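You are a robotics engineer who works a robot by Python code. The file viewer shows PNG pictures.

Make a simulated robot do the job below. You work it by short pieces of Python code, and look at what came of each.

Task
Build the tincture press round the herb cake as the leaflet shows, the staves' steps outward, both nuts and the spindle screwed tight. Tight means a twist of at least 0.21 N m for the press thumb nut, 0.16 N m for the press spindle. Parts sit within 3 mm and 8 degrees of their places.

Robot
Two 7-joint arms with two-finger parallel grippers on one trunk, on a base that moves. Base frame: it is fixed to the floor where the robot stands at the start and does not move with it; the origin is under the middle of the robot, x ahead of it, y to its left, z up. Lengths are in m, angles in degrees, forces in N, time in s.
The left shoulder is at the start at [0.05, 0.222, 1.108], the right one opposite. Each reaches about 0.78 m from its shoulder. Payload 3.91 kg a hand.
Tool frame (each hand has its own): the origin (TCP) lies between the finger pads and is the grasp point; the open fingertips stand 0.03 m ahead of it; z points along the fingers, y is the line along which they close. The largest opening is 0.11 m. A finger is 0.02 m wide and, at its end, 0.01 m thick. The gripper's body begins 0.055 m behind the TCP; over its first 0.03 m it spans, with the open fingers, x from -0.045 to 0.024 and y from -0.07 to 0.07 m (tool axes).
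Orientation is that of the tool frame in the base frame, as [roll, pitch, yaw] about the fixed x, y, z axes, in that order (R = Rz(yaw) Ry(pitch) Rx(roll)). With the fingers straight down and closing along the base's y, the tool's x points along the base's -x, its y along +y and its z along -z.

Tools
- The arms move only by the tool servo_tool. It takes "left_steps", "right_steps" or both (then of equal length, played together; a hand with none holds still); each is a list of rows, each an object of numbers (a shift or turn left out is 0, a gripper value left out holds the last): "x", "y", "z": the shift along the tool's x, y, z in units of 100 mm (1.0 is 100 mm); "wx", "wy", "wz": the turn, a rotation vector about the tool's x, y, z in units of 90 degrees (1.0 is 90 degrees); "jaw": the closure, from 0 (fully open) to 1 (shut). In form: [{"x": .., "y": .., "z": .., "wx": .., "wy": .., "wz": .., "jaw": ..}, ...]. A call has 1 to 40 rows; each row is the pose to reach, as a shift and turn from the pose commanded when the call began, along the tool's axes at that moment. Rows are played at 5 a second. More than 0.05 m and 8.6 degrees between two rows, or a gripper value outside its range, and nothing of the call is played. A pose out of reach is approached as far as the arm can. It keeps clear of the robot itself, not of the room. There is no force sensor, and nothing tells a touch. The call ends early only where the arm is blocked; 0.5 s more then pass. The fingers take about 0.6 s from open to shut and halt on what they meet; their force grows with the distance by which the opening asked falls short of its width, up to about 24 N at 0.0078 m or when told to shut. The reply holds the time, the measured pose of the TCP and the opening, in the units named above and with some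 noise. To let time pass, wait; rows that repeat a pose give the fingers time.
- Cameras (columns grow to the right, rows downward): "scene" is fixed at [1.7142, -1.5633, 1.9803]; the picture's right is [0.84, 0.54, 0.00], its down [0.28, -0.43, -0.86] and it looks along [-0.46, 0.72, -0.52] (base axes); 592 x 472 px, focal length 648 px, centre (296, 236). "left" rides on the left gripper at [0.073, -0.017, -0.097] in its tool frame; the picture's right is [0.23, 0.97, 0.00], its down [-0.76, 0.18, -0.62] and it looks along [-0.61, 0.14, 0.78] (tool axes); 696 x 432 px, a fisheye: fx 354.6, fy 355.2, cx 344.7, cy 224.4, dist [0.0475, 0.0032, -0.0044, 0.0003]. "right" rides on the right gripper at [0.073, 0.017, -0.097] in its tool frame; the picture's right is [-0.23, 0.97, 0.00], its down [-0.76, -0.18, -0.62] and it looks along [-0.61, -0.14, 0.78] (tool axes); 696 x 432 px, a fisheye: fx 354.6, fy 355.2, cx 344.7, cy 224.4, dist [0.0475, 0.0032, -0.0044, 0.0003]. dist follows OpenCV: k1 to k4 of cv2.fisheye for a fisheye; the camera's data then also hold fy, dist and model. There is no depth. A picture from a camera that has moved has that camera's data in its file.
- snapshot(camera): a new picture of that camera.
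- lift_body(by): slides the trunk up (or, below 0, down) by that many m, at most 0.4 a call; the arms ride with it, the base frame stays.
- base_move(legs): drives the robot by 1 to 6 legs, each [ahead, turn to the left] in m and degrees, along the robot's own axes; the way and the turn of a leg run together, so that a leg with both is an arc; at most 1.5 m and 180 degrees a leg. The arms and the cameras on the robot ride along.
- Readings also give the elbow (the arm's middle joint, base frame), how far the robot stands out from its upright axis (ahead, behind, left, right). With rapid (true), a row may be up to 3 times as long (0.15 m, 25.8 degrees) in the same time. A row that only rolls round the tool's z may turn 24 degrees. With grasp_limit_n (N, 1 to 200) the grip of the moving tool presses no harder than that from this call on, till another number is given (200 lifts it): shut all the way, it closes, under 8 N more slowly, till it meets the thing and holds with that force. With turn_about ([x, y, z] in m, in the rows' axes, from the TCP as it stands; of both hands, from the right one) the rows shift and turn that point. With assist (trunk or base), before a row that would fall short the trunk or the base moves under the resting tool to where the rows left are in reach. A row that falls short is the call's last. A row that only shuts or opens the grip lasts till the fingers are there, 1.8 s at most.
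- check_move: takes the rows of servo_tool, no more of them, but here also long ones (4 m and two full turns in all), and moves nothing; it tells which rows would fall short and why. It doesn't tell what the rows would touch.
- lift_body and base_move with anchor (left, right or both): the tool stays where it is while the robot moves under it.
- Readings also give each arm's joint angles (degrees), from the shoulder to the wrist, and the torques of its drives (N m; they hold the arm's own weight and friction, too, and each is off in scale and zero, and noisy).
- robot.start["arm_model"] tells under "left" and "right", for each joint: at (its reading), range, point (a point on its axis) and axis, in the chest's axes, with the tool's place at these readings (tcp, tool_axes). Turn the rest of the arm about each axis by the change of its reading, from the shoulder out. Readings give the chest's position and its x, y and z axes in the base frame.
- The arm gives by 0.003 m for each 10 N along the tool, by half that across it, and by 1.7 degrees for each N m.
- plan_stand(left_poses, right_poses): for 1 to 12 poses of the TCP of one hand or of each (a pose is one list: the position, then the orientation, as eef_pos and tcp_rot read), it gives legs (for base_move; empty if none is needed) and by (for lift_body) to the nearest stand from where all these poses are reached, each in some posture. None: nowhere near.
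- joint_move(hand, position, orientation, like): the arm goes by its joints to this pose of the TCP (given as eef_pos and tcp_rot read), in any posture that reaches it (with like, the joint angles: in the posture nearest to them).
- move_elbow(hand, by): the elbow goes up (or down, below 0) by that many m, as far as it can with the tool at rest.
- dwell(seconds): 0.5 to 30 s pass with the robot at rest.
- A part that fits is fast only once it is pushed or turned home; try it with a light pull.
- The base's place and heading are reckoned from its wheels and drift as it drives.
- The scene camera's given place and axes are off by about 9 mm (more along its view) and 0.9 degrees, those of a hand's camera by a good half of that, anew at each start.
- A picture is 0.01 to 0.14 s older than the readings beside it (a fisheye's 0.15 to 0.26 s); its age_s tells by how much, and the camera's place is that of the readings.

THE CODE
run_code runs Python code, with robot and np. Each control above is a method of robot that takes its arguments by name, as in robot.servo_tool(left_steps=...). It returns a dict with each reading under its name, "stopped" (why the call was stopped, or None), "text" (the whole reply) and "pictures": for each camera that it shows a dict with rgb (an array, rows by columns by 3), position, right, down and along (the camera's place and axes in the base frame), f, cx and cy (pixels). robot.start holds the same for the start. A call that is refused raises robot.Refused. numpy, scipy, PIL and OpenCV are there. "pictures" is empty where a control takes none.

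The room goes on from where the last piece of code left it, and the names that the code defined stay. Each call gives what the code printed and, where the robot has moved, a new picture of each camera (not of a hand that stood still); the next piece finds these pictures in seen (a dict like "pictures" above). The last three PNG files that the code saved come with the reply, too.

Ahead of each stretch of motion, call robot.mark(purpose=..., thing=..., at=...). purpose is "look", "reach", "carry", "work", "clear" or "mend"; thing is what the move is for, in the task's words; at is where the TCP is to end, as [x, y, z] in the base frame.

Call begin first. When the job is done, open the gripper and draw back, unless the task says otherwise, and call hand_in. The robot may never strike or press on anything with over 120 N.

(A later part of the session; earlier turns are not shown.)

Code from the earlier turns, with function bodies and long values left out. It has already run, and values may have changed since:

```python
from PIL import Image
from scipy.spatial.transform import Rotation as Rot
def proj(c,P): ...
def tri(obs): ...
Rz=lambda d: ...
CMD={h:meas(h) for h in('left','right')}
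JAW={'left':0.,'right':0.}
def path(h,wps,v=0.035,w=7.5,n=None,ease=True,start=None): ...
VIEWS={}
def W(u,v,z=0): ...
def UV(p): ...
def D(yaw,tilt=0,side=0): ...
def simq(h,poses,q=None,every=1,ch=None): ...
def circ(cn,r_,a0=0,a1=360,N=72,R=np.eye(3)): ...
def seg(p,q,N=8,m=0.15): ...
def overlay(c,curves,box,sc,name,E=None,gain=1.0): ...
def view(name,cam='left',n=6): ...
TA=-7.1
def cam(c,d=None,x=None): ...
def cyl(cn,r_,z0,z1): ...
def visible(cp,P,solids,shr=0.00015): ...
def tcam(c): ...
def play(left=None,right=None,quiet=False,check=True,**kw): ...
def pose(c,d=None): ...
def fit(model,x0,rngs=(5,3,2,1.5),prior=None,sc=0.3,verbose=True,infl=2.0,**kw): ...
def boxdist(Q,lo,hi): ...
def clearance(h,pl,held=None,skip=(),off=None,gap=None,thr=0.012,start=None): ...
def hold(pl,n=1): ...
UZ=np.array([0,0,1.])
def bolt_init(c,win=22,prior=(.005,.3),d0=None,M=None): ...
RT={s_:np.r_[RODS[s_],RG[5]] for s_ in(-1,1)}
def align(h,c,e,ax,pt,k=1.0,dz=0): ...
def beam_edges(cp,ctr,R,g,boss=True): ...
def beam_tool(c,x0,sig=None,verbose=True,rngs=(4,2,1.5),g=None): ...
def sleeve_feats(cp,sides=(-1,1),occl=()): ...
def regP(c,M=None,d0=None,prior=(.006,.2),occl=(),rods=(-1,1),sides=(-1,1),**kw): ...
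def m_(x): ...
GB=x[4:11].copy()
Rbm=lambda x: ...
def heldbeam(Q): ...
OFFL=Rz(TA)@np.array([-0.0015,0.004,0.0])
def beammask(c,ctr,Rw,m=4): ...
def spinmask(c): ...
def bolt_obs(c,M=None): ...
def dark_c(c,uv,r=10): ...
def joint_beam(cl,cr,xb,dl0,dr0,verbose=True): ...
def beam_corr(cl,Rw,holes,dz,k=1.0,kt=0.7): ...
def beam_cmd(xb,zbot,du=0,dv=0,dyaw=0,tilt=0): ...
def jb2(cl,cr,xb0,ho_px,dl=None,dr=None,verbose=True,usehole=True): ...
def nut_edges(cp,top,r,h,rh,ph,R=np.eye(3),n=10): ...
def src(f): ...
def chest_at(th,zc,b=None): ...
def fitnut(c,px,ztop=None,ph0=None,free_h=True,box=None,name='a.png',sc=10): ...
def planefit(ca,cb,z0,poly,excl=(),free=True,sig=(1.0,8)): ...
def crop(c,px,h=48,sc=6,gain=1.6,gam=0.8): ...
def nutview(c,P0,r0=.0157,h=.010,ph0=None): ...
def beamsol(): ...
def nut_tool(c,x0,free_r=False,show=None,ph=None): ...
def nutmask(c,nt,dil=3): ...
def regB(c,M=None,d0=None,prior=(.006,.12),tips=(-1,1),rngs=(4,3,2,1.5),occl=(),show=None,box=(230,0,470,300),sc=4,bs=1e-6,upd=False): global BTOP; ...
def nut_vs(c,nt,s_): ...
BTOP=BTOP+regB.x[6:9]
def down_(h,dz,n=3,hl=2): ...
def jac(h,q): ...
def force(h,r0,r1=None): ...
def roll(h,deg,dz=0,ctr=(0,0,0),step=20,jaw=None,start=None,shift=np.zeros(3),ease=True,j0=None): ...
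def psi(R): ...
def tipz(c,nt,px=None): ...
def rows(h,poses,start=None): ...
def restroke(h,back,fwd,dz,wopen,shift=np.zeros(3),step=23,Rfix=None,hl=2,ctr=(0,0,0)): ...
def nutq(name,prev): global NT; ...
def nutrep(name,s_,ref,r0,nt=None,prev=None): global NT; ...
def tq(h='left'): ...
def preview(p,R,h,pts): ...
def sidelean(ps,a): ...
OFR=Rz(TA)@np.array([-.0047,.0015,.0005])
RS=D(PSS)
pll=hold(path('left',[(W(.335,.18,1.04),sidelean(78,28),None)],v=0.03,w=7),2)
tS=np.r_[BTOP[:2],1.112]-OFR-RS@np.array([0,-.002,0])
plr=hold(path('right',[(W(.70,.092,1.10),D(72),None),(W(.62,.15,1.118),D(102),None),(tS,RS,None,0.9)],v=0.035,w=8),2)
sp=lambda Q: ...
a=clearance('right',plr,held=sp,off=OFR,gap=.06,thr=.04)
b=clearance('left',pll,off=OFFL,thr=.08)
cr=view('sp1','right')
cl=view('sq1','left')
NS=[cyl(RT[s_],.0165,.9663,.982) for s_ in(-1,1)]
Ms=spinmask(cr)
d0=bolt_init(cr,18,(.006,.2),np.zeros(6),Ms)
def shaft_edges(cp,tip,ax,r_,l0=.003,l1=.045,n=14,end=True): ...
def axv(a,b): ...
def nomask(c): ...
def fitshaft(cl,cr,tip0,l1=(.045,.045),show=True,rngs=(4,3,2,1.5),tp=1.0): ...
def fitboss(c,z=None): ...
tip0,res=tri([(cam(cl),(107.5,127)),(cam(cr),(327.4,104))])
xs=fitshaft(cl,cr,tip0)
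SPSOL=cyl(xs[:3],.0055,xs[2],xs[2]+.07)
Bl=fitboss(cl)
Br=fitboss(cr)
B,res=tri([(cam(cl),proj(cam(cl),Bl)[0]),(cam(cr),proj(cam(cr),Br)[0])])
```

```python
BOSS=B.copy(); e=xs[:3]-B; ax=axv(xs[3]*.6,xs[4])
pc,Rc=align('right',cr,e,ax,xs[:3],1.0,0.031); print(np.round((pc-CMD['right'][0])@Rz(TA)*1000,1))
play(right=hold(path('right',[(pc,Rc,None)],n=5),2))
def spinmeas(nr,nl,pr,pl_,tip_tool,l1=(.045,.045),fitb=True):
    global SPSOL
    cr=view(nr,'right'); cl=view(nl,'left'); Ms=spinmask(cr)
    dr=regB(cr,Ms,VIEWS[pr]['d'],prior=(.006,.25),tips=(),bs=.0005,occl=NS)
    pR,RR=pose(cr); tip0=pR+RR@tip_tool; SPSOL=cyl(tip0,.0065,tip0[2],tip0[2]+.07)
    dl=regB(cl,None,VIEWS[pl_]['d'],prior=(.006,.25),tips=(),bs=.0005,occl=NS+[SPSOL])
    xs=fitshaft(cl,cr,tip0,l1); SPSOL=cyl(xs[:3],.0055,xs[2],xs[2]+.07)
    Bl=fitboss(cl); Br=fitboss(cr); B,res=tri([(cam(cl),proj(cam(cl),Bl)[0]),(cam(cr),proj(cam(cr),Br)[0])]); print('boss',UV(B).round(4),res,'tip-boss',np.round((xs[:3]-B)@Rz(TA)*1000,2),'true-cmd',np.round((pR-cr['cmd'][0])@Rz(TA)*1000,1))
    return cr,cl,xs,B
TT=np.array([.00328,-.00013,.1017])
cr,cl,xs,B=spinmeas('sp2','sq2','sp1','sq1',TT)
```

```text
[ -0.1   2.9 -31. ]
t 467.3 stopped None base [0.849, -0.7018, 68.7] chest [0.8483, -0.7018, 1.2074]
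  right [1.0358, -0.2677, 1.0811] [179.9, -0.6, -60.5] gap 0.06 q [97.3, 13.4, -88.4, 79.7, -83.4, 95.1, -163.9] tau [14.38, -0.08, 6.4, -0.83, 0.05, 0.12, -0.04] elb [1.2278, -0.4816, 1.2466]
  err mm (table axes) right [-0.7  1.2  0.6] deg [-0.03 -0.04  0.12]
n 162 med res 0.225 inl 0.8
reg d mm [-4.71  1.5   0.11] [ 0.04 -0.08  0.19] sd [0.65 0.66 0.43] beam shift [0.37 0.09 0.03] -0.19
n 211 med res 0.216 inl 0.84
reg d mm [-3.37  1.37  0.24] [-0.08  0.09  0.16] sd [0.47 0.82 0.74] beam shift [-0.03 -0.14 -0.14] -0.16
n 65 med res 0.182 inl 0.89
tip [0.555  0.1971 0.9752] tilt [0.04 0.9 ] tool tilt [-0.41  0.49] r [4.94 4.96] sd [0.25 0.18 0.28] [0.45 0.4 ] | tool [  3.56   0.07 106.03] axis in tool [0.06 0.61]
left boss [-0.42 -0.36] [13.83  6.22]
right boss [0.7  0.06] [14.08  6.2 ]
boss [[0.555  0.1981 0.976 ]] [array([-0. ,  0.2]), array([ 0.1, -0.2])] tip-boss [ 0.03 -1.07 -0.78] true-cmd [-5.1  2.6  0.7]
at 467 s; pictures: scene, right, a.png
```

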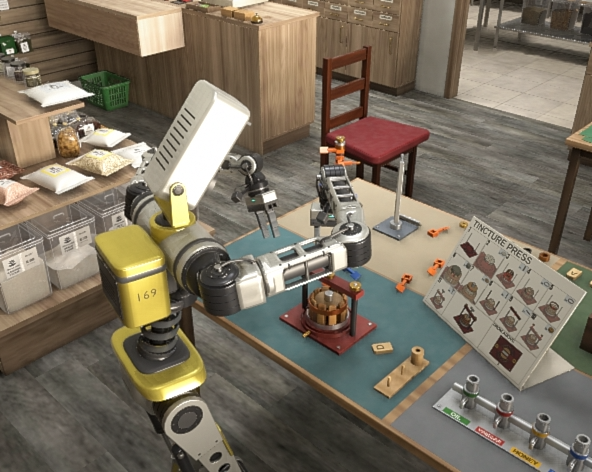

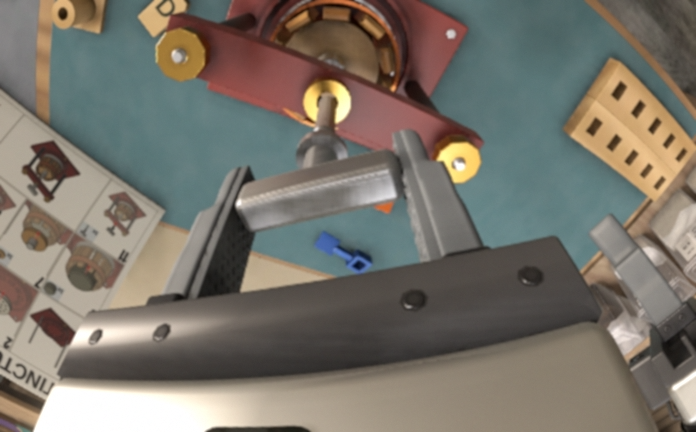

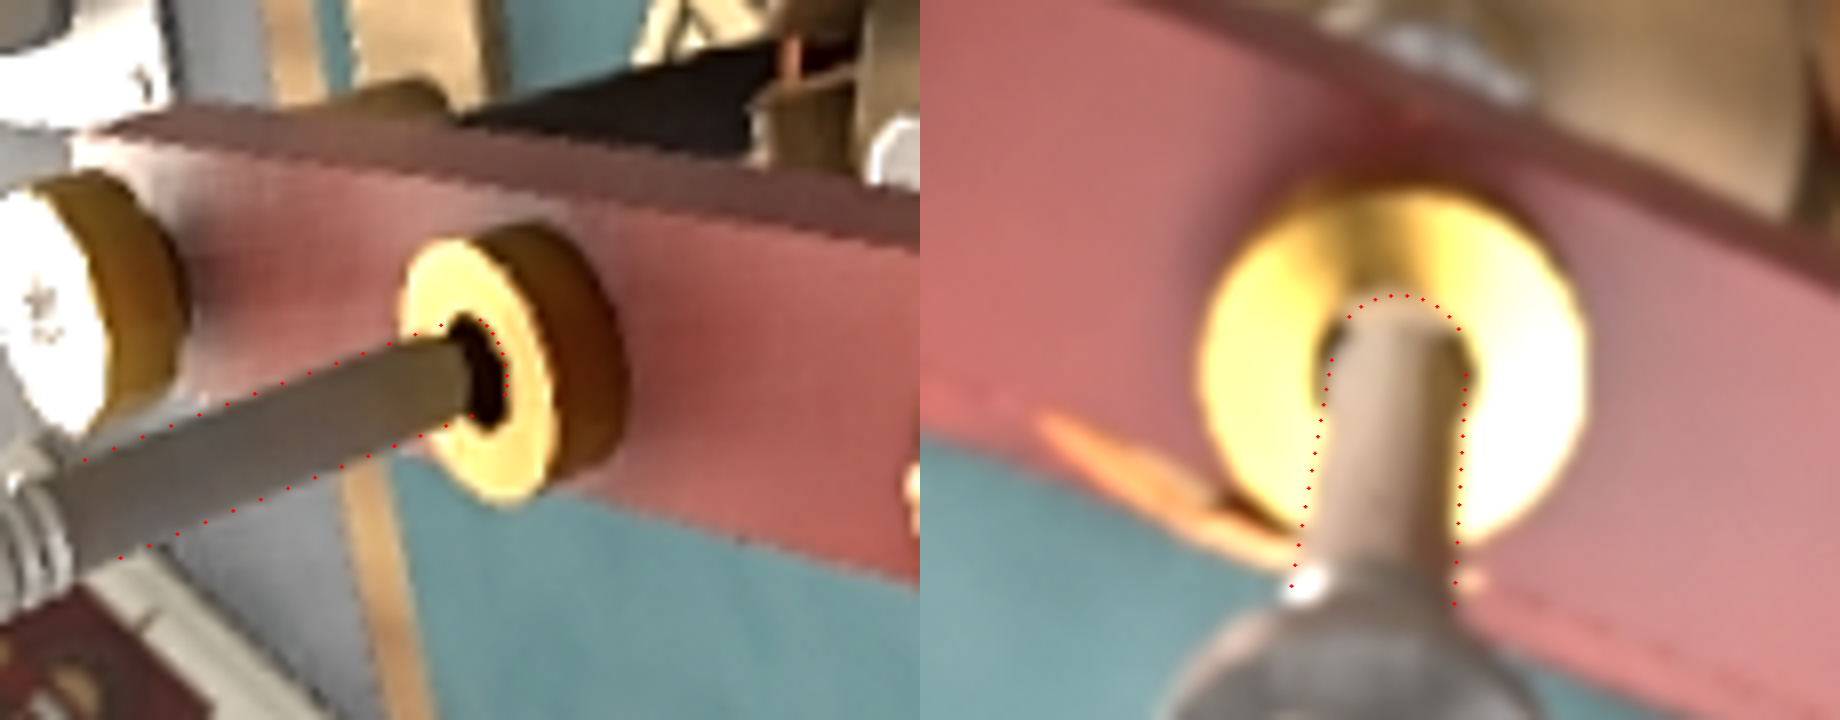

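```python
tip=np.r_[xs[:2],pose(cr)[0][2]-.1017]
pc,Rc=align('right',cr,Rz(TA)@np.array([0,-.0009,0]),axv(0,.4),tip,1.0,0.0); print(np.round((pc-CMD['right'][0])@Rz(TA)*1000,1))
pl=hold(path('right',[(pc+[0,0,-.001],Rc,None,.5),(pc+[0,0,-.0095],Rc,None)],n=5),2)
play(right=pl); force('right',VIEWS['sp2']['r'])
cl=view('sq3','left'); cr=view('sp3','right')
Image.fromarray(np.hstack([crop(cl,(130,120),60,7,1.5,.85),crop(cr,(327,115),60,7,1.3,.9)])).save('a.png')
```

```text
[0.  0.2 0. ]
t 468.8 stopped None base [0.849, -0.7018, 68.7] chest [0.8482, -0.7018, 1.2074]
  right [1.0359, -0.2677, 1.0713] [-179.7, -0.1, -60.5] gap 0.06 q [96.5, 13.8, -88.9, 80.8, -84.6, 93.7, -163.4] tau [14.27, 0.59, 6.45, -0.47, 0.04, 0.08, -0.01] elb [1.2266, -0.4798, 1.2422]
  err mm (table axes) right [-0.6  1.   0.3] deg [ 0.21 -0.06  0.12]
force on hand (table axes) N [-1.8  3.   0.4] torque [-0.58 -0.36  0.02]
at 469 s; pictures: scene, right, a.png
```

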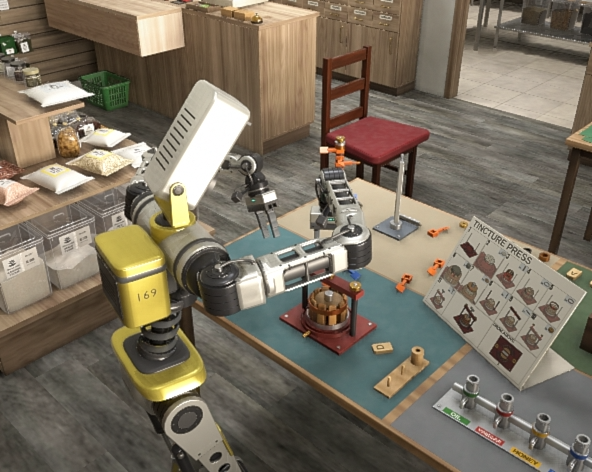

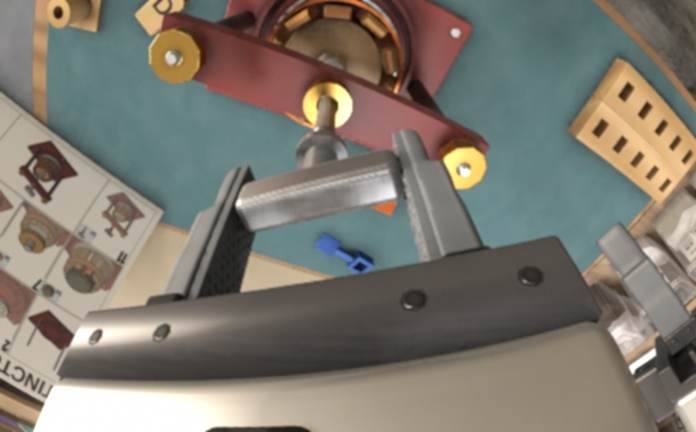

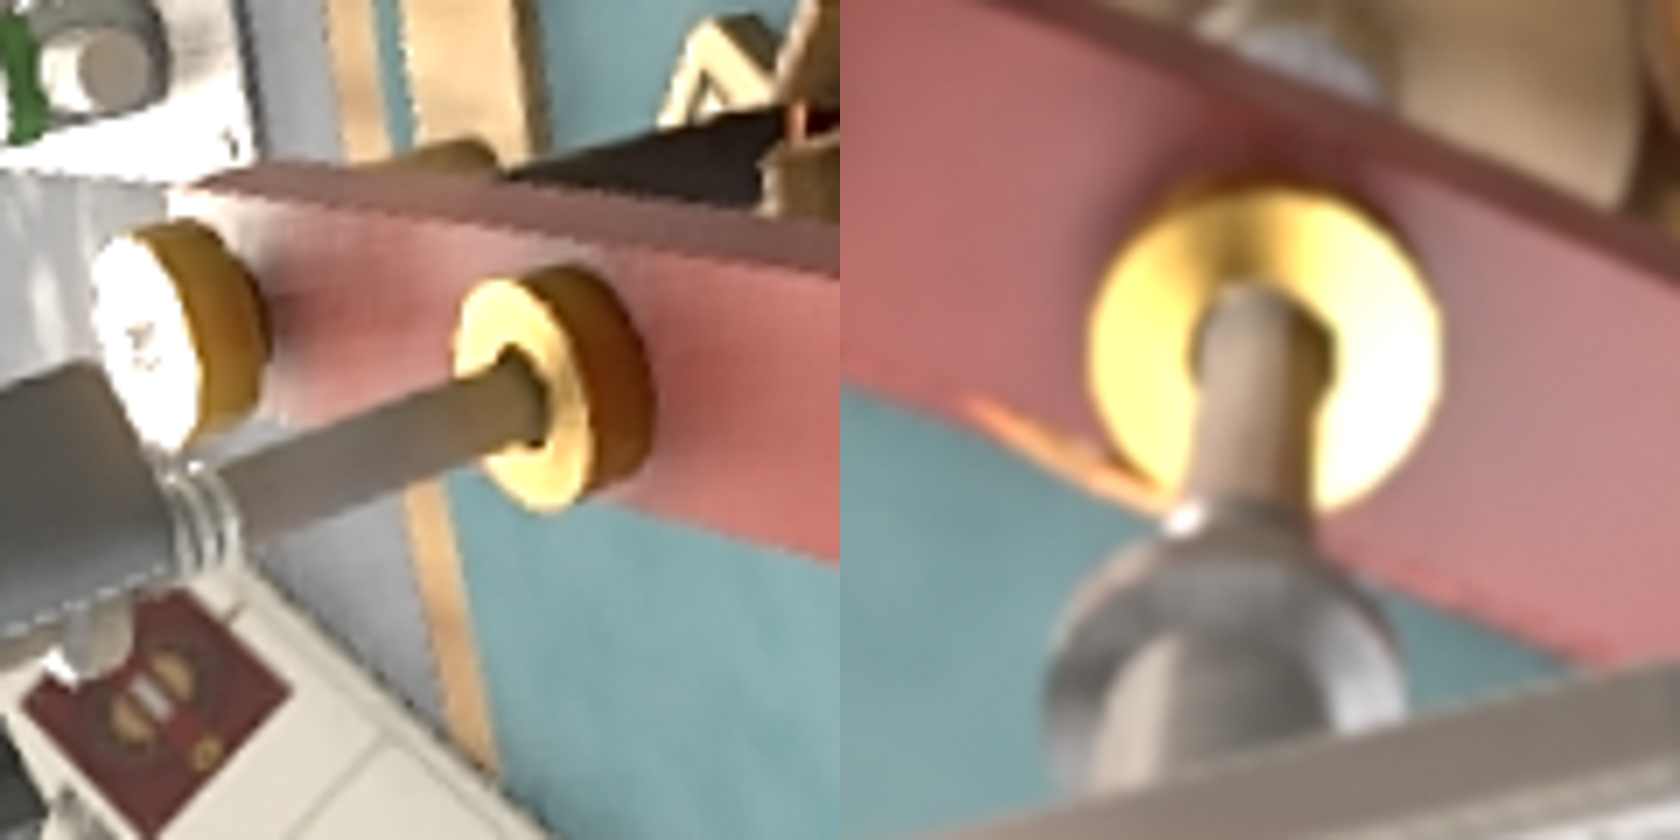

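```python
c1=VIEWS['sq1']; cc=cam(c1); pR,RR=pose(VIEWS['sp1']); tip1=pR+RR@TT
def along_axis(cc,px,tip,r_=0):
    hd=(cc['position']-tip)*[1,1,0]; hd/=np.linalg.norm(hd); zs=np.arange(-.02,.12,.0001); P=tip+hd*r_+np.outer(zs,UZ); d=np.linalg.norm(proj(cc,P)-px,axis=1); return round(zs[d.argmin()]*1000,1),round(d.min(),1)
print('thread start',along_axis(cc,(54.5,149.5),tip1,.006),'crests',[along_axis(cc,px,tip1,.006) for px in((51.5,150.5),(47.5,151.5),(43.5,153),(39.5,154))])
cr=VIEWS['sp0']; ct=tcam(cr); ct.pop('mask',None)
def model(x):
    a=np.radians(np.r_[np.linspace(-80,80,24)]); P=np.c_[.0036+x[1]*np.cos(a),-.0007+x[2]+x[1]*np.sin(a),0*a+x[0]]; T=np.c_[-np.sin(a),np.cos(a),0*a]; return [(ct,P,T)]
for z0 in(.028,.033,.038):
    x=fit(model,[z0,.0105,0],rngs=(4,3,2,1.5),thr=2); print(np.round(x*1000,2))
overlay(ct,[model(x)[0][1]],(280,85,370,190),8,'b.png',gain=1.6)
Image.fromarray(crop(c1,(45,150),45,10,1.7,.85)).save('a.png')
```

```text
thread start (np.float64(47.5), np.float64(0.1)) crests [(np.float64(49.7), np.float64(0.3)), (np.float64(52.7), np.float64(1.0)), (np.float64(55.7), np.float64(1.3)), (np.float64(58.6), np.float64(2.0))]
n 13 med res 0.376 inl 0.85
[27.95 11.17  1.01]
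n 18 med res 0.1 inl 0.78
[36.65 10.82  0.1 ]
n 19 med res 0.074 inl 0.74
[36.96 10.74  0.09]
at 469 s; pictures: b.png, a.png
```

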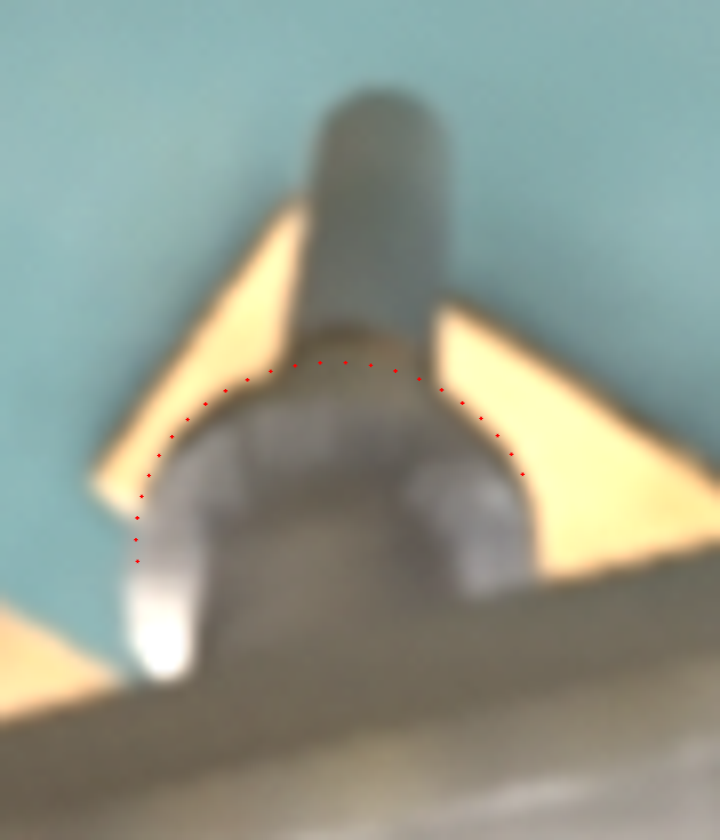

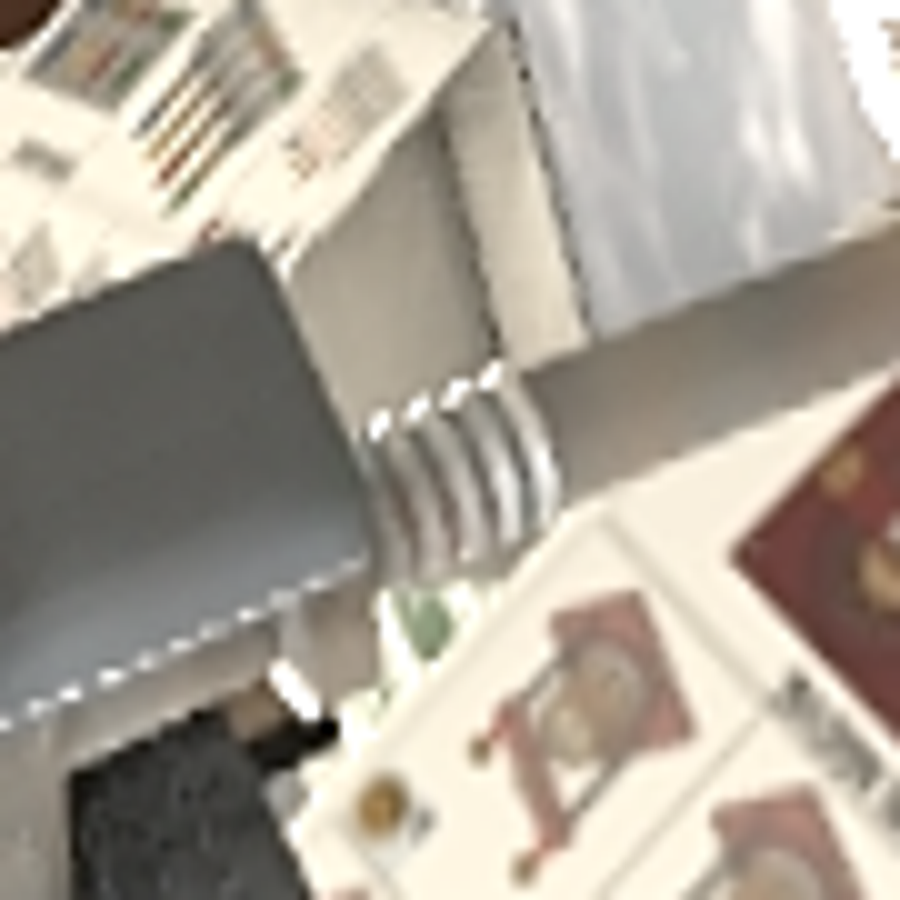

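```python
def fitline(nr,nl,pr,pl_,l0,l1,l1r=None,r0=.005,tp=.5):
    global SPSOL
    cr=VIEWS[nr]; cl=VIEWS[nl]; Ms=spinmask(cr)
    regB(cr,Ms,VIEWS[pr]['d'],prior=(.006,.25),tips=(),bs=.0005,occl=NS)
    pR,RR=pose(cr); tip0=pR+RR@TT; SPSOL=cyl(tip0,.0065,BOSS[2],tip0[2]+.07); print('tip z',tip0[2].round(4),'true-cmd',np.round((pR-cr['cmd'][0])@Rz(TA)*1000,1))
    cl['d']=VIEWS[pl_]['d'].copy()
    CL,CR=nomask(cl),nomask(cr); t0=-RR[:,2]@Rz(TA); t0=np.degrees(t0[:2]/t0[2])+[.47,.2]
    def model(x): return [(cc,*shaft_edges(cc['position'],np.r_[x[:2],BOSS[2]],axv(x[2],x[3]),x[4+i],l0=l0,l1=(l1,l1r or l1)[i],end=False)) for i,cc in enumerate((CL,CR))]
    x=fit(model,[*BOSS[:2],*t0,r0,r0],rngs=(3,2,1.5),prior=lambda x:[(x[2]-t0[0])/tp,(x[3]-t0[1])/tp],thr=2.5)
    ims=[]
    for cc,P,T in model(x):
        u,v=np.round(proj(cc,BOSS)[0]).astype(int); ims.append(overlay(cc,[P],(u-70,v-45,u+45,v+55),8,None,gain=1.4))
    Image.fromarray(np.hstack(ims)).save('a.png')
    Bl=fitboss(cl); Br=fitboss(cr); B,res=tri([(cam(cl),proj(cam(cl),Bl)[0]),(cam(cr),proj(cam(cr),Br)[0])])
    e=np.r_[x[:2]-B[:2],0]; print('axis-boss',np.round(e@Rz(TA)*1000,2),'tilt',x[2:4].round(2),'prior',t0.round(2),'r',np.round(x[4:]*1000,2),'boss',UV(B).round(4)); return e,x
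e,x=fitline('sp3','sq3','sp2','sq2',.004,.038,.036)
```

```text
n 142 med res 0.172 inl 0.87
reg d mm [-4.3   1.64  0.85] [ 0.1  -0.11  0.29] sd [0.62 0.66 0.49] beam shift [ 0.35  0.2  -0.06] -0.09
tip z 0.9708 true-cmd [-5.   2.3  1.5]
n 52 med res 0.119 inl 0.94
left boss [-0.56 -0.37] [13.82  6.2 ]
right boss [0.75 0.14] [14.08  6.2 ]
axis-boss [0.17 0.31 0.  ] tilt [-0.05 -0.02] prior [ 0.03 -0.06] r [4.95 4.87] boss [[0.555  0.1982 0.9759]]
at 469 s; pictures: a.png
```

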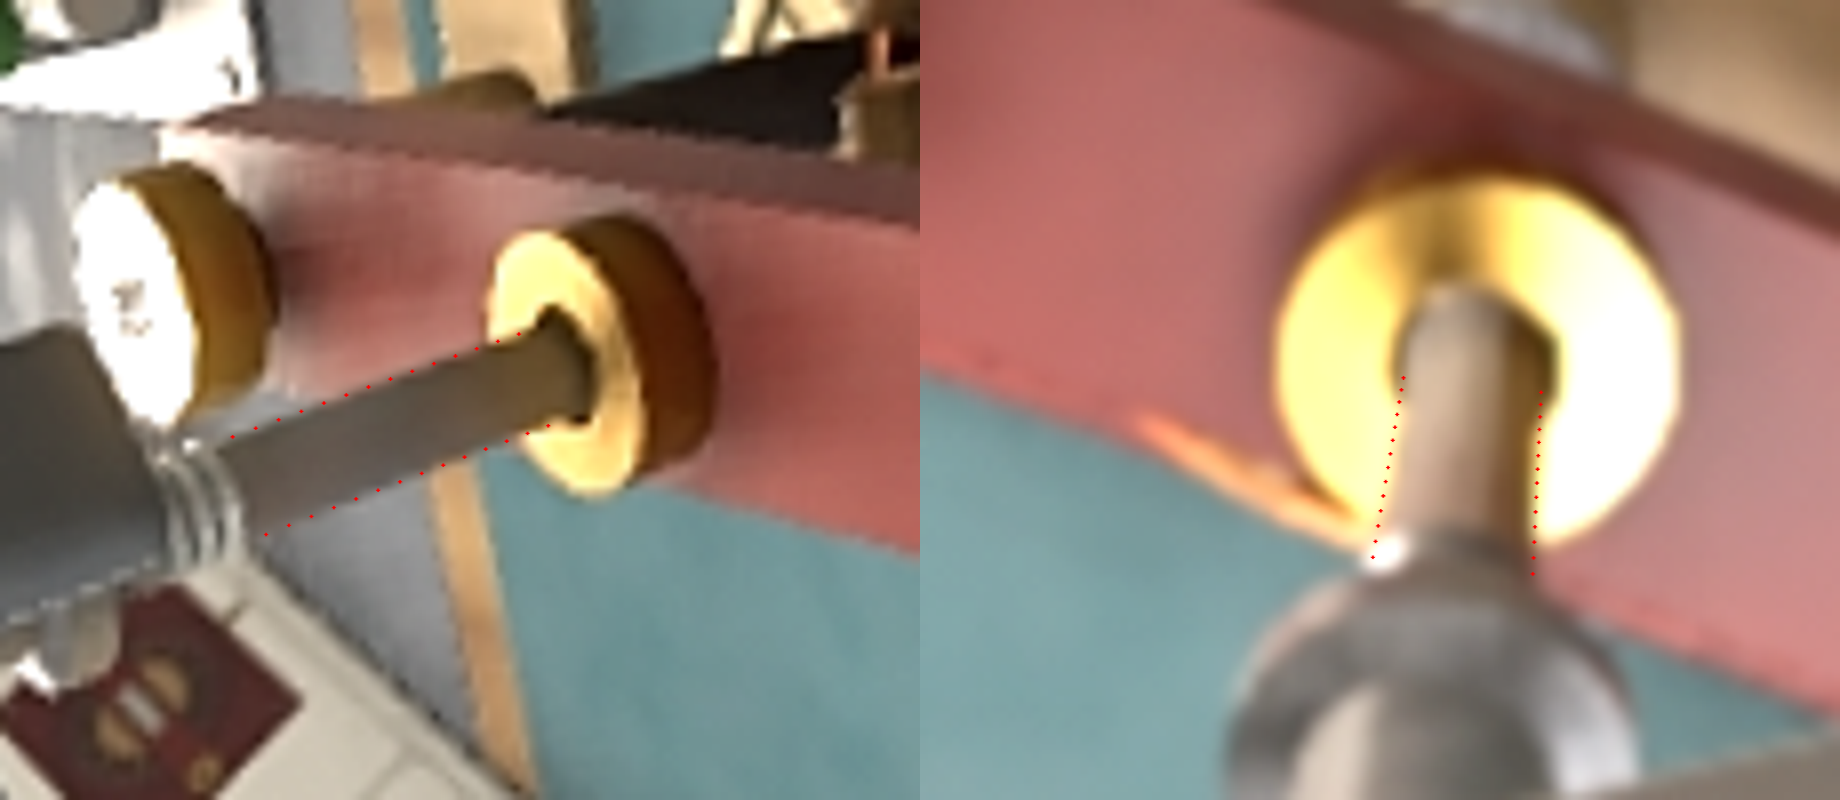

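```python
p,R=CMD['right']; pl=hold(path('right',[(p-e+[0,0,-.039],R,None)],n=8),2)
play(right=pl); force('right',VIEWS['sp3']['r'])
cl=view('sq4','left'); cr=view('sp4','right')
Image.fromarray(np.hstack([crop(cl,(140,115),60,7,1.5,.85),crop(cr,(327,135),60,7,1.3,.9)])).save('a.png')
```

```text
t 470.9 stopped None base [0.849, -0.7018, 68.7] chest [0.8482, -0.7018, 1.2074]
  right [1.0363, -0.267, 1.032] [-179.7, -0.1, -60.5] gap 0.06 q [92.8, 14.1, -91.1, 81.7, -87.6, 90.1, -163.0] tau [13.89, 0.11, 6.49, -0.23, 0.03, 0.05, 0.01] elb [1.233, -0.4778, 1.2201]
  err mm (table axes) right [-0.1  2.   0. ] deg [ 0.21 -0.06  0.12]
force on hand (table axes) N [1.  0.3 0.5] torque [-0.07  0.14  0.02]
at 471 s; pictures: scene, right, a.png
```

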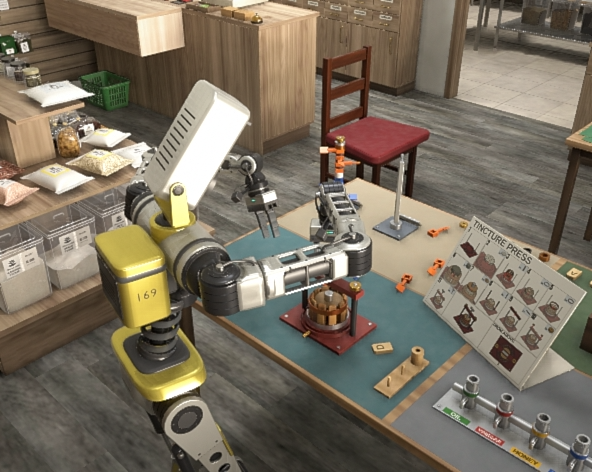

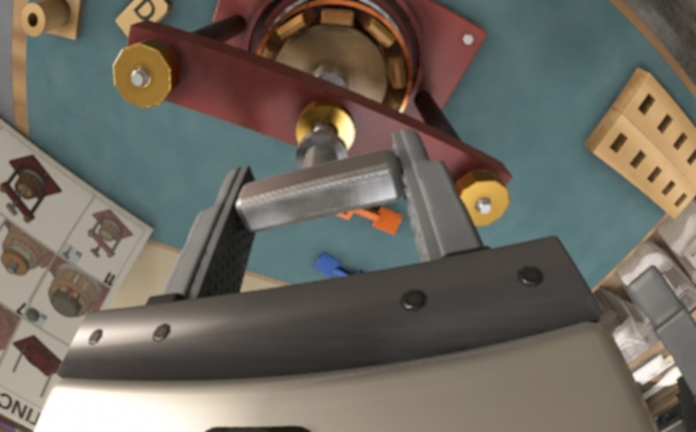

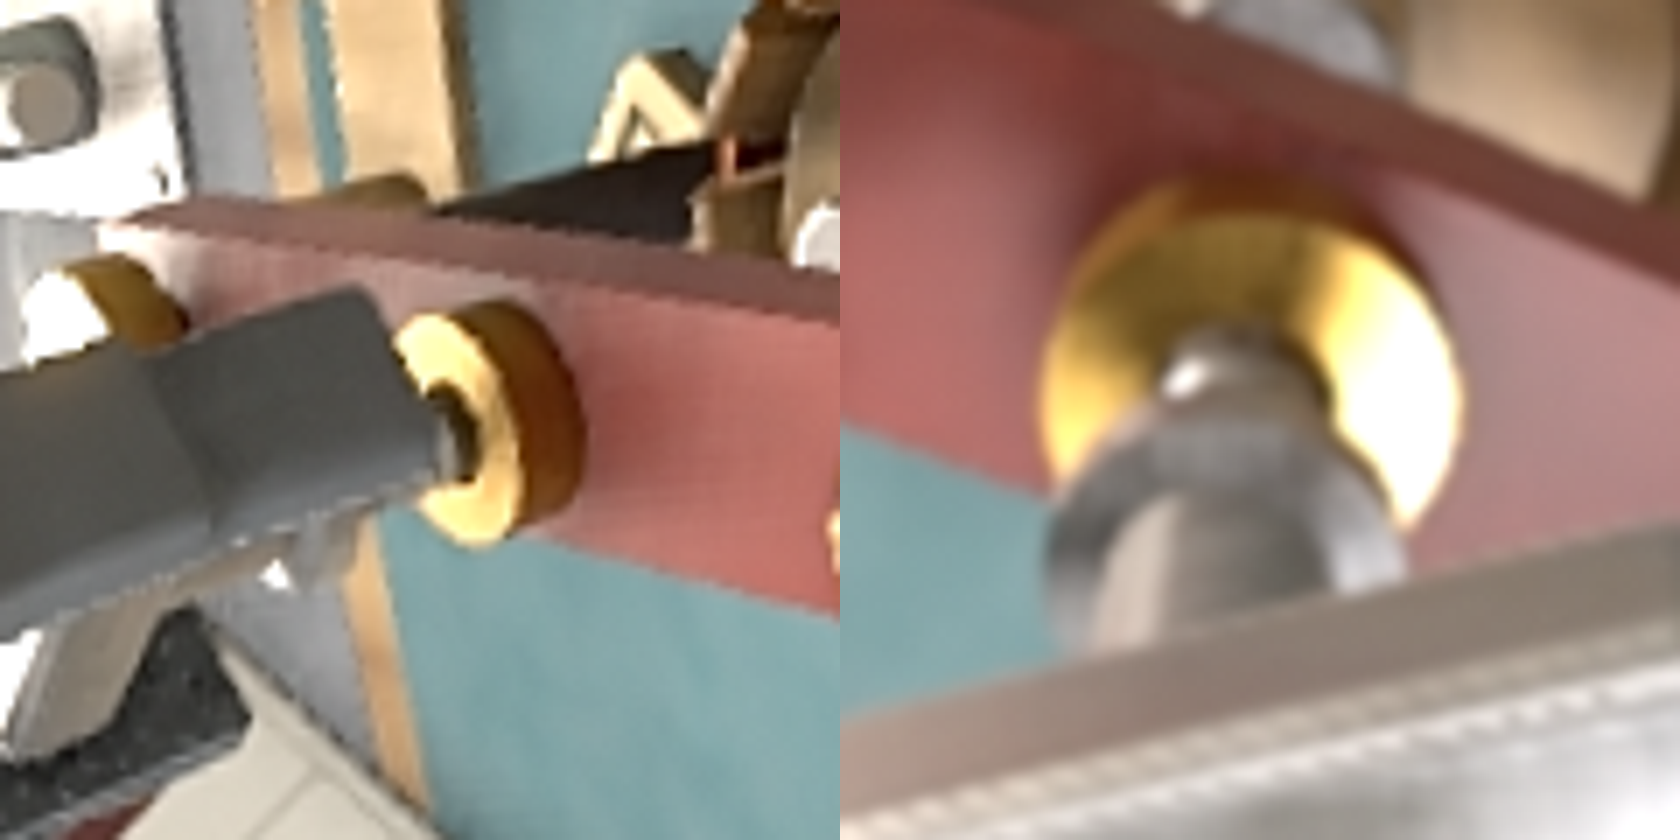

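```python
def spinpos(name,prev):
    cr=VIEWS[name]; regB(cr,spinmask(cr),VIEWS[prev]['d'],prior=(.003,.25),tips=(),bs=.0001,occl=NS); pR,RR=pose(cr)
    SP=TT*1.0; P=pR+RR@np.array([SX[0],SX[1],.055]); print('axis-boss',np.round((P-BOSS)@Rz(TA)*1000,2)[:2],'tip z',(pR+RR@TT)[2].round(4),'true-cmd',np.round((pR-cr['cmd'][0])@Rz(TA)*1000,1),'tool tilt',np.round(np.degrees(-RR[:,2]@Rz(TA))[:2],2)); return (P-BOSS)*[1,1,0]
BOSS=np.r_[BTOP[:2]+(Rz(TA)@np.array([.0003,0,0]))[:2],.976]
pR,RR=pose(VIEWS['sp3']); SX=((np.r_[x[:2],.976]-pR)@RR)[:2]+[.0001,-.0003]; print(SX)
e3=spinpos('sp3','sp2'); e4=spinpos('sp4','sp3'); corr=e4-e3+e; print(np.round(corr@Rz(TA)*1000,2))
p,R=CMD['right']; play(right=hold(path('right',[(p-corr+[0,0,-.005],R,None)],n=3),1)); w=force('right',VIEWS['sp4']['r'])
if w[2]<1.5:
    down_('right',.004,2,2); w=force('right',VIEWS['sp4']['r'])
cl=view('sq5','left'); cr=view('sp5','right'); e5=spinpos('sp5','sp4')
Image.fromarray(np.hstack([crop(cl,(140,115),60,7,1.5,.85),crop(cr,(327,135),60,7,1.3,.9)])).save('a.png')
```

```text
[ 0.0035 -0.0004]
n 142 med res 0.178 inl 0.85
reg d mm [-4.71  1.31  0.91] [ 0.17 -0.18  0.34] sd [0.31 0.32 0.44] beam shift [0.03 0.01 0.  ] -0.01
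axis-boss [0.22 0.16] tip z 0.9708 true-cmd [-5.4  2.   1.5] tool tilt [-0.52 -0.34]
n 135 med res 0.146 inl 0.88
reg d mm [-4.18  0.56  1.11] [ 0.12 -0.16  0.39] sd [0.28 0.24 0.31] beam shift [ 0.02  0.   -0.  ] -0.01
axis-boss [0.48 0.45] tip z 0.9321 true-cmd [-4.9  2.6  1.8] tool tilt [-0.52 -0.27]
[0.43 0.61 0.  ]
t 471.8 stopped None base [0.849, -0.7018, 68.7] chest [0.8482, -0.7018, 1.2074]
  right [1.0346, -0.2684, 1.0272] [-179.7, 0.0, -60.5] gap 0.06 q [92.4, 14.0, -91.4, 81.8, -88.0, 89.7, -162.9] tau [13.69, -0.05, 6.36, -0.16, 0.01, 0.01, 0.01] elb [1.2303, -0.4797, 1.2206]
  err mm (table axes) right [-1.2  1.1  0.2] deg [ 0.29 -0.01  0.12]
force on hand (table axes) N [ 0.3 -0.   0.6] torque [-0.04  0.04 -0.  ]
t 472.7 stopped None base [0.849, -0.7018, 68.7] chest [0.8482, -0.7021, 1.2075]
  right [1.0359, -0.2676, 1.0243] [-179.7, -0.1, -60.5] gap 0.0599 q [92.1, 14.0, -91.6, 81.8, -88.2, 89.4, -162.9] tau [12.95, 0.41, 5.76, -0.01, -0.03, -0.22, -0.01] elb [1.231, -0.4788, 1.2156]
  err mm (table axes) right [-0.   2.   1.3] deg [ 0.21 -0.06  0.12]
force on hand (table axes) N [-0.8  1.2  2.9] torque [-0.44 -0.3  -0.02]
n 137 med res 0.174 inl 0.9
reg d mm [-4.3   0.98  1.46] [ 0.18 -0.22  0.34] sd [0.29 0.24 0.3 ] beam shift [0.03 0.01 0.  ] -0.01
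axis-boss [ 0.16 -0.03] tip z 0.9247 true-cmd [-4.9  2.7  3.4] tool tilt [-0.56 -0.32]
at 473 s; pictures: scene, right, a.png
```

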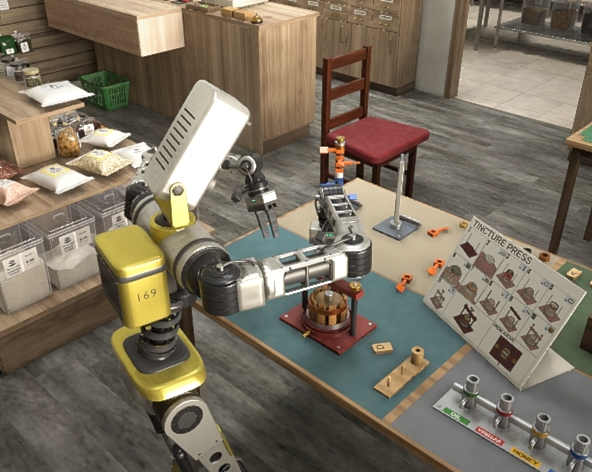

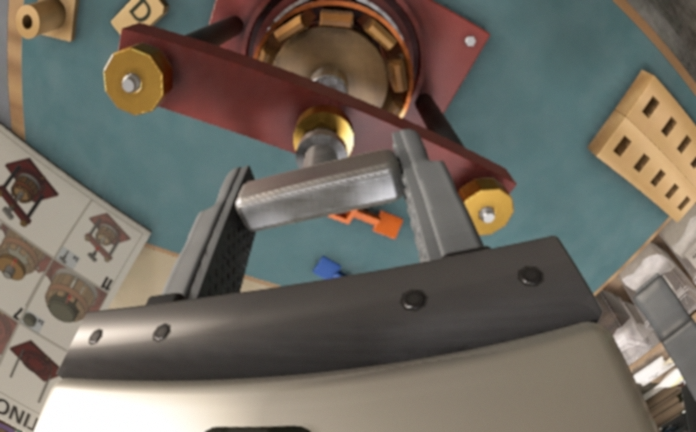

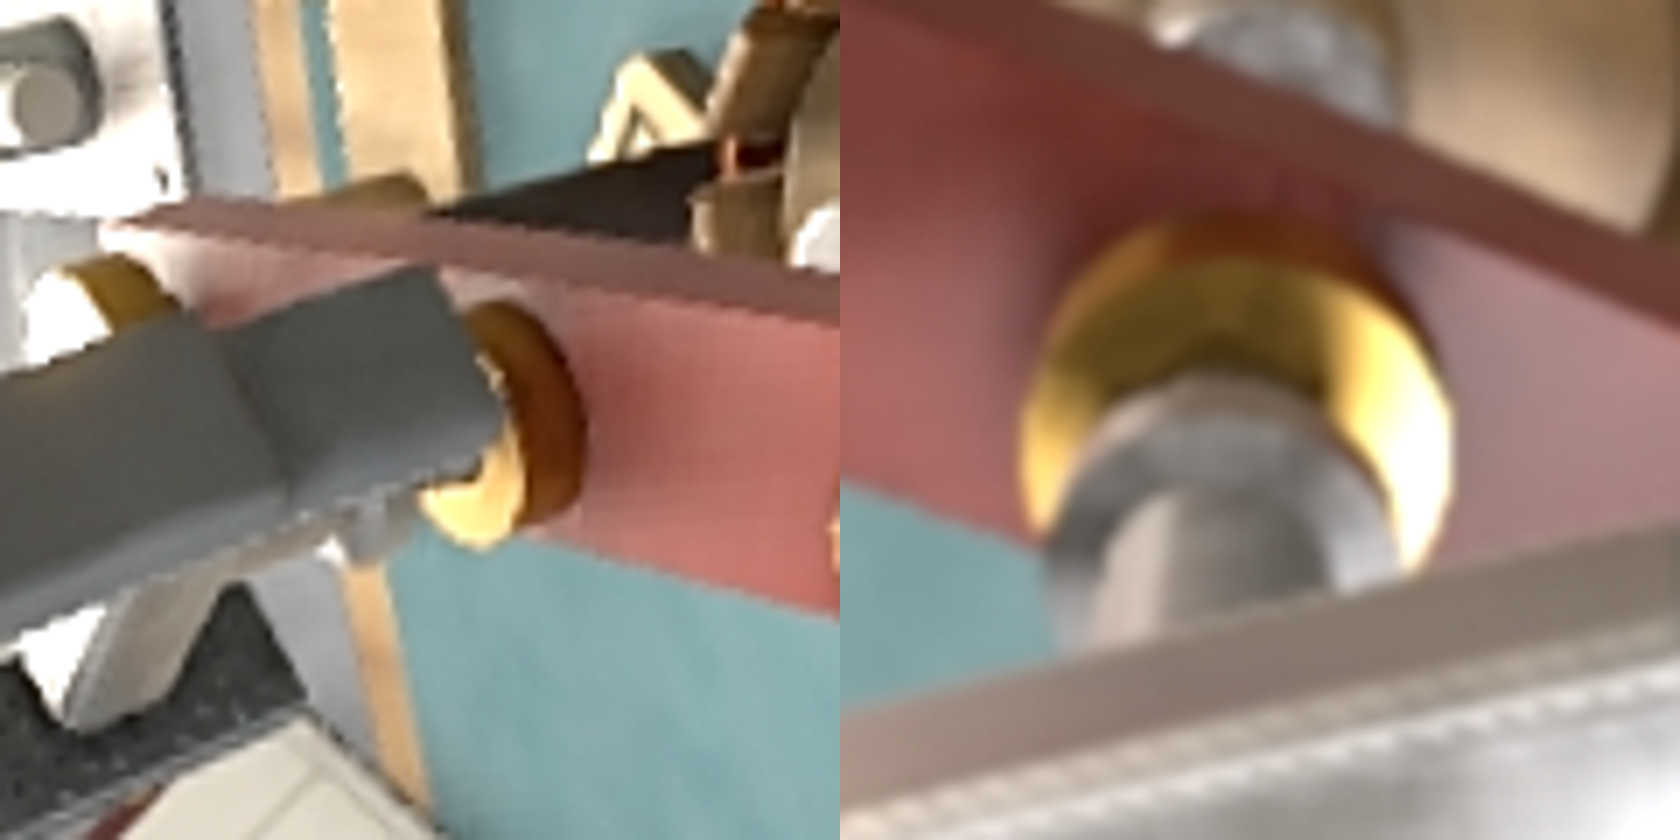

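```python
def rollax(h,deg,dz,ctr,axt,step=20,start=None):
    p,R=start or CMD[h]; ctr=np.array(ctr,float); axt=np.array(axt,float)/np.linalg.norm(axt); N=int(np.ceil(abs(deg)/step))+1; sp=np.ones(N); sp[0]=.55; sp[-1]=.45; out=[]
    for t in np.cumsum(sp)/sp.sum():
        Rn=R@Rot.from_rotvec(axt*deg*t,degrees=True).as_matrix(); out.append((p+R@ctr-Rn@ctr+np.array([0,0,-dz*t]),Rn,JAW[h]))
    return out
SC=np.array([.0035,-.0004,.055]); SA=np.array([np.radians(-.1),np.radians(.5),1])
robot.mark(purpose='work',thing='press spindle',at=[float(v) for v in np.r_[BOSS[:2],1.012]])
pl=rollax('right',90,.0015,SC,SA,step=16)
try: play(right=hold(pl,1))
except robot.Refused as ex: print('refused',ex)
print(tq('right')); force('right',VIEWS['sp4']['r'])
cl=view('sq6','left'); cr=view('sp6','right')
Image.fromarray(np.hstack([crop(cl,(130,115),60,7,1.5,.85),crop(cr,(327,135),60,7,1.3,.9)])).save('a.png')
```

```text
t 474.6 stopped None base [0.849, -0.7019, 68.7] chest [0.8486, -0.7025, 1.2071]
  right [1.0417, -0.2698, 1.025] [-179.6, -0.3, -150.6] gap 0.0598 q [92.9, 14.9, -93.0, 81.6, -86.4, 88.5, -73.9] tau [11.65, -1.44, 5.46, -0.62, -0.12, -1.13, 0.04] elb [1.2329, -0.4851, 1.2216]
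  err mm (table axes) right [0.8 0.1 3.5] deg [ 0.29 -0.01  0.02]
(0.04, 0.02, 0.0598, -73.9)
force on hand (table axes) N [ 4.4 -5.6  7. ] torque [0.23 0.02 0.03]
at 475 s; pictures: scene, right, a.png
```

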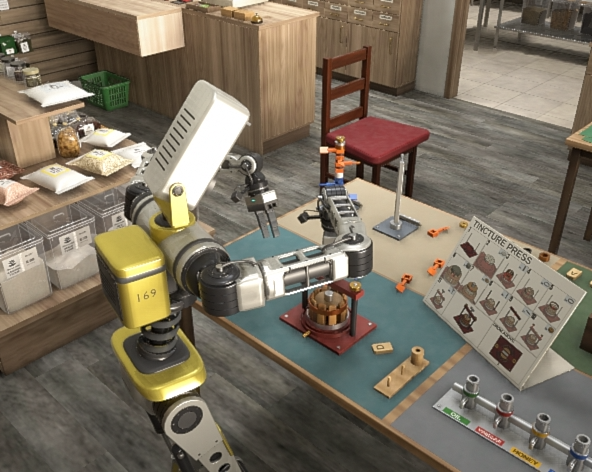

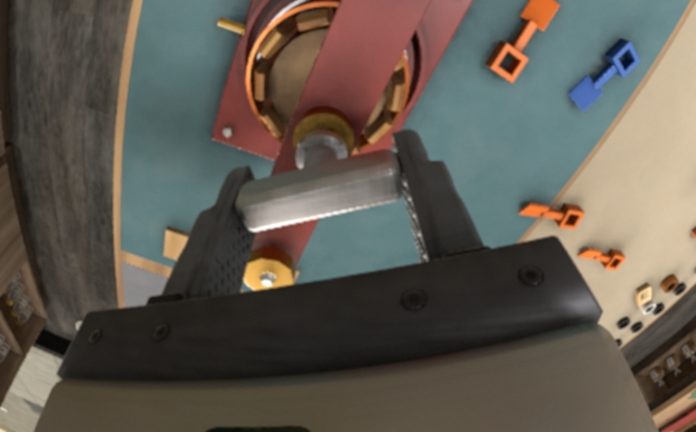

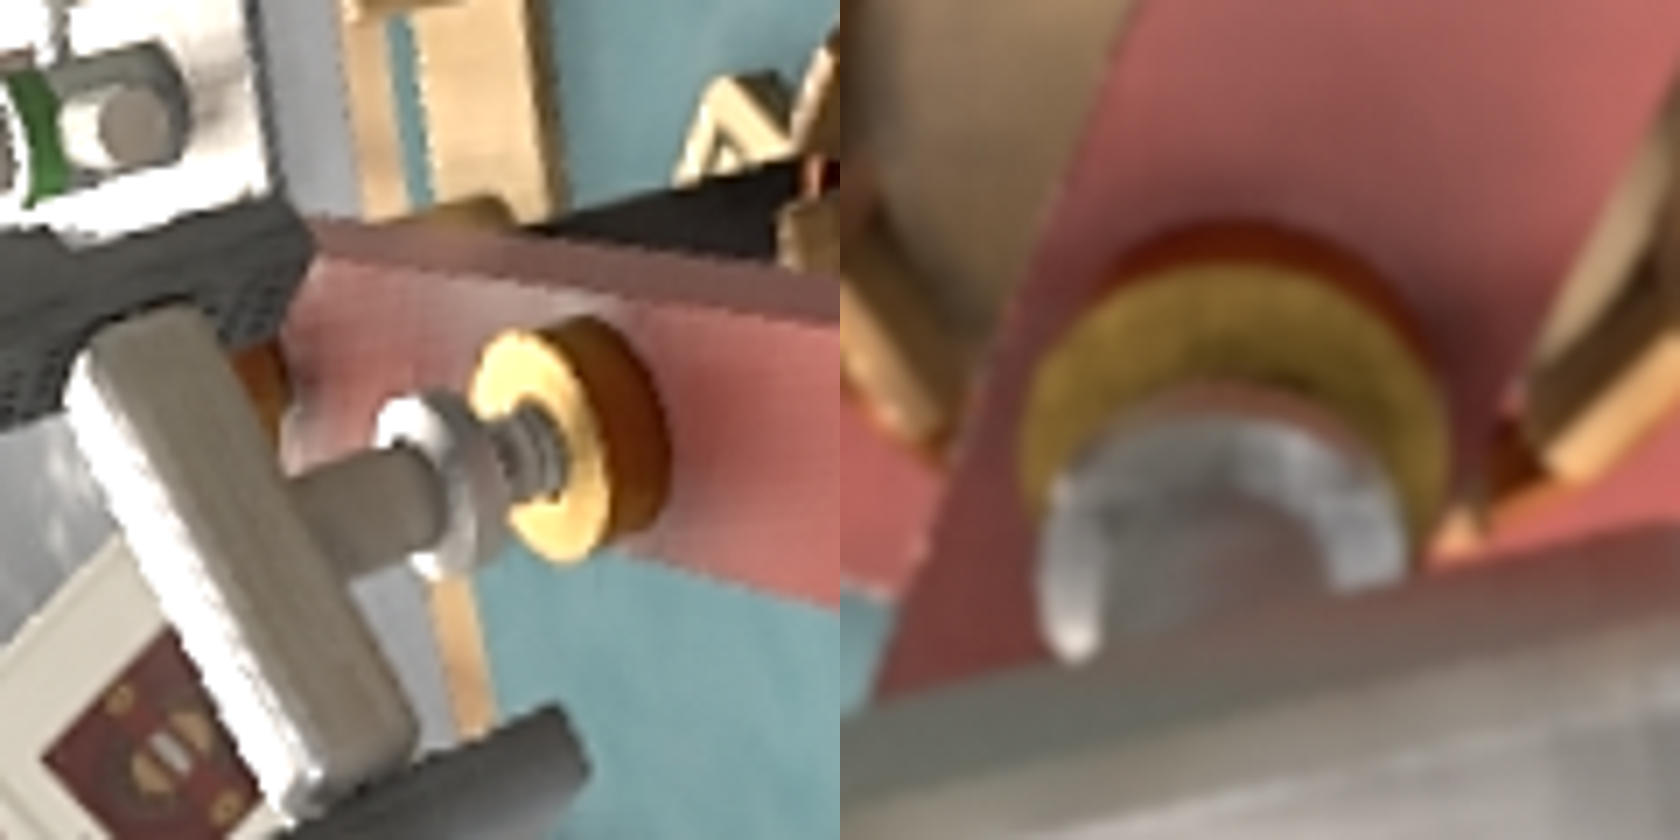

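```python
def spinpos(name,prev,yaw=.25):
    cr=VIEWS[name]; regB(cr,spinmask(cr),VIEWS[prev]['d'],prior=(.003,yaw),tips=(),bs=.0001,occl=NS,rngs=(6,4,3,2,1.5),show='b.png',box=(120,0,560,300),sc=3); pR,RR=pose(cr)
    P=pR+RR@np.array([SX[0],SX[1],.055]); print('axis-boss',np.round((P-BOSS)@Rz(TA)*1000,2)[:2],'tip z',(pR+RR@TT)[2].round(4),'true-cmd',np.round((pR-cr['cmd'][0])@Rz(TA)*1000,1),'tool tilt',np.round(np.degrees(-RR[:,2]@Rz(TA))[:2],2)); return (P-BOSS)*[1,1,0]
e6=spinpos('sp6','sp5',1.5)
def collar(name,z0,show='a.png'):
    c=VIEWS[name]; c['d']=VIEWS['sq2']['d'].copy(); cc=nomask(c); hd=(cc['position']-BOSS)*[1,1,0]; a0=np.arctan2(hd[1],hd[0])
    def model(x):
        a=a0+np.radians(np.linspace(-70,70,16)); P=np.c_[BOSS[0]+.0107*np.cos(a)-x[1]*np.sin(a0),BOSS[1]+.0107*np.sin(a)+x[1]*np.cos(a0),0*a+x[0]]; return [(cc,P,np.c_[-np.sin(a),np.cos(a),0*a])]
    x=fit(model,[z0,0],rngs=(2,1.5),thr=2,verbose=False); print('collar underside above boss',round((x[0]-.976)*1000,2),'lat',round(x[1]*1000,2)); overlay(cc,[model(x)[0][1]],(80,80,180,160),10,show,gain=1.4); return x[0]
zc=collar('sq6',.989)
```

```text
n 96 med res 0.146 inl 0.89
reg d mm [-5.64  3.13  0.4 ] [-0.09  0.11  0.47] sd [0.36 0.17 0.31] beam shift [ 0.01 -0.    0.01] -0.01
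axis-boss [0.16 0.21] tip z 0.9231 true-cmd [-4.4  3.3  3.3] tool tilt [0.1  0.62]
collar underside above boss 12.74 lat -1.86
at 475 s; pictures: b.png, a.png
```

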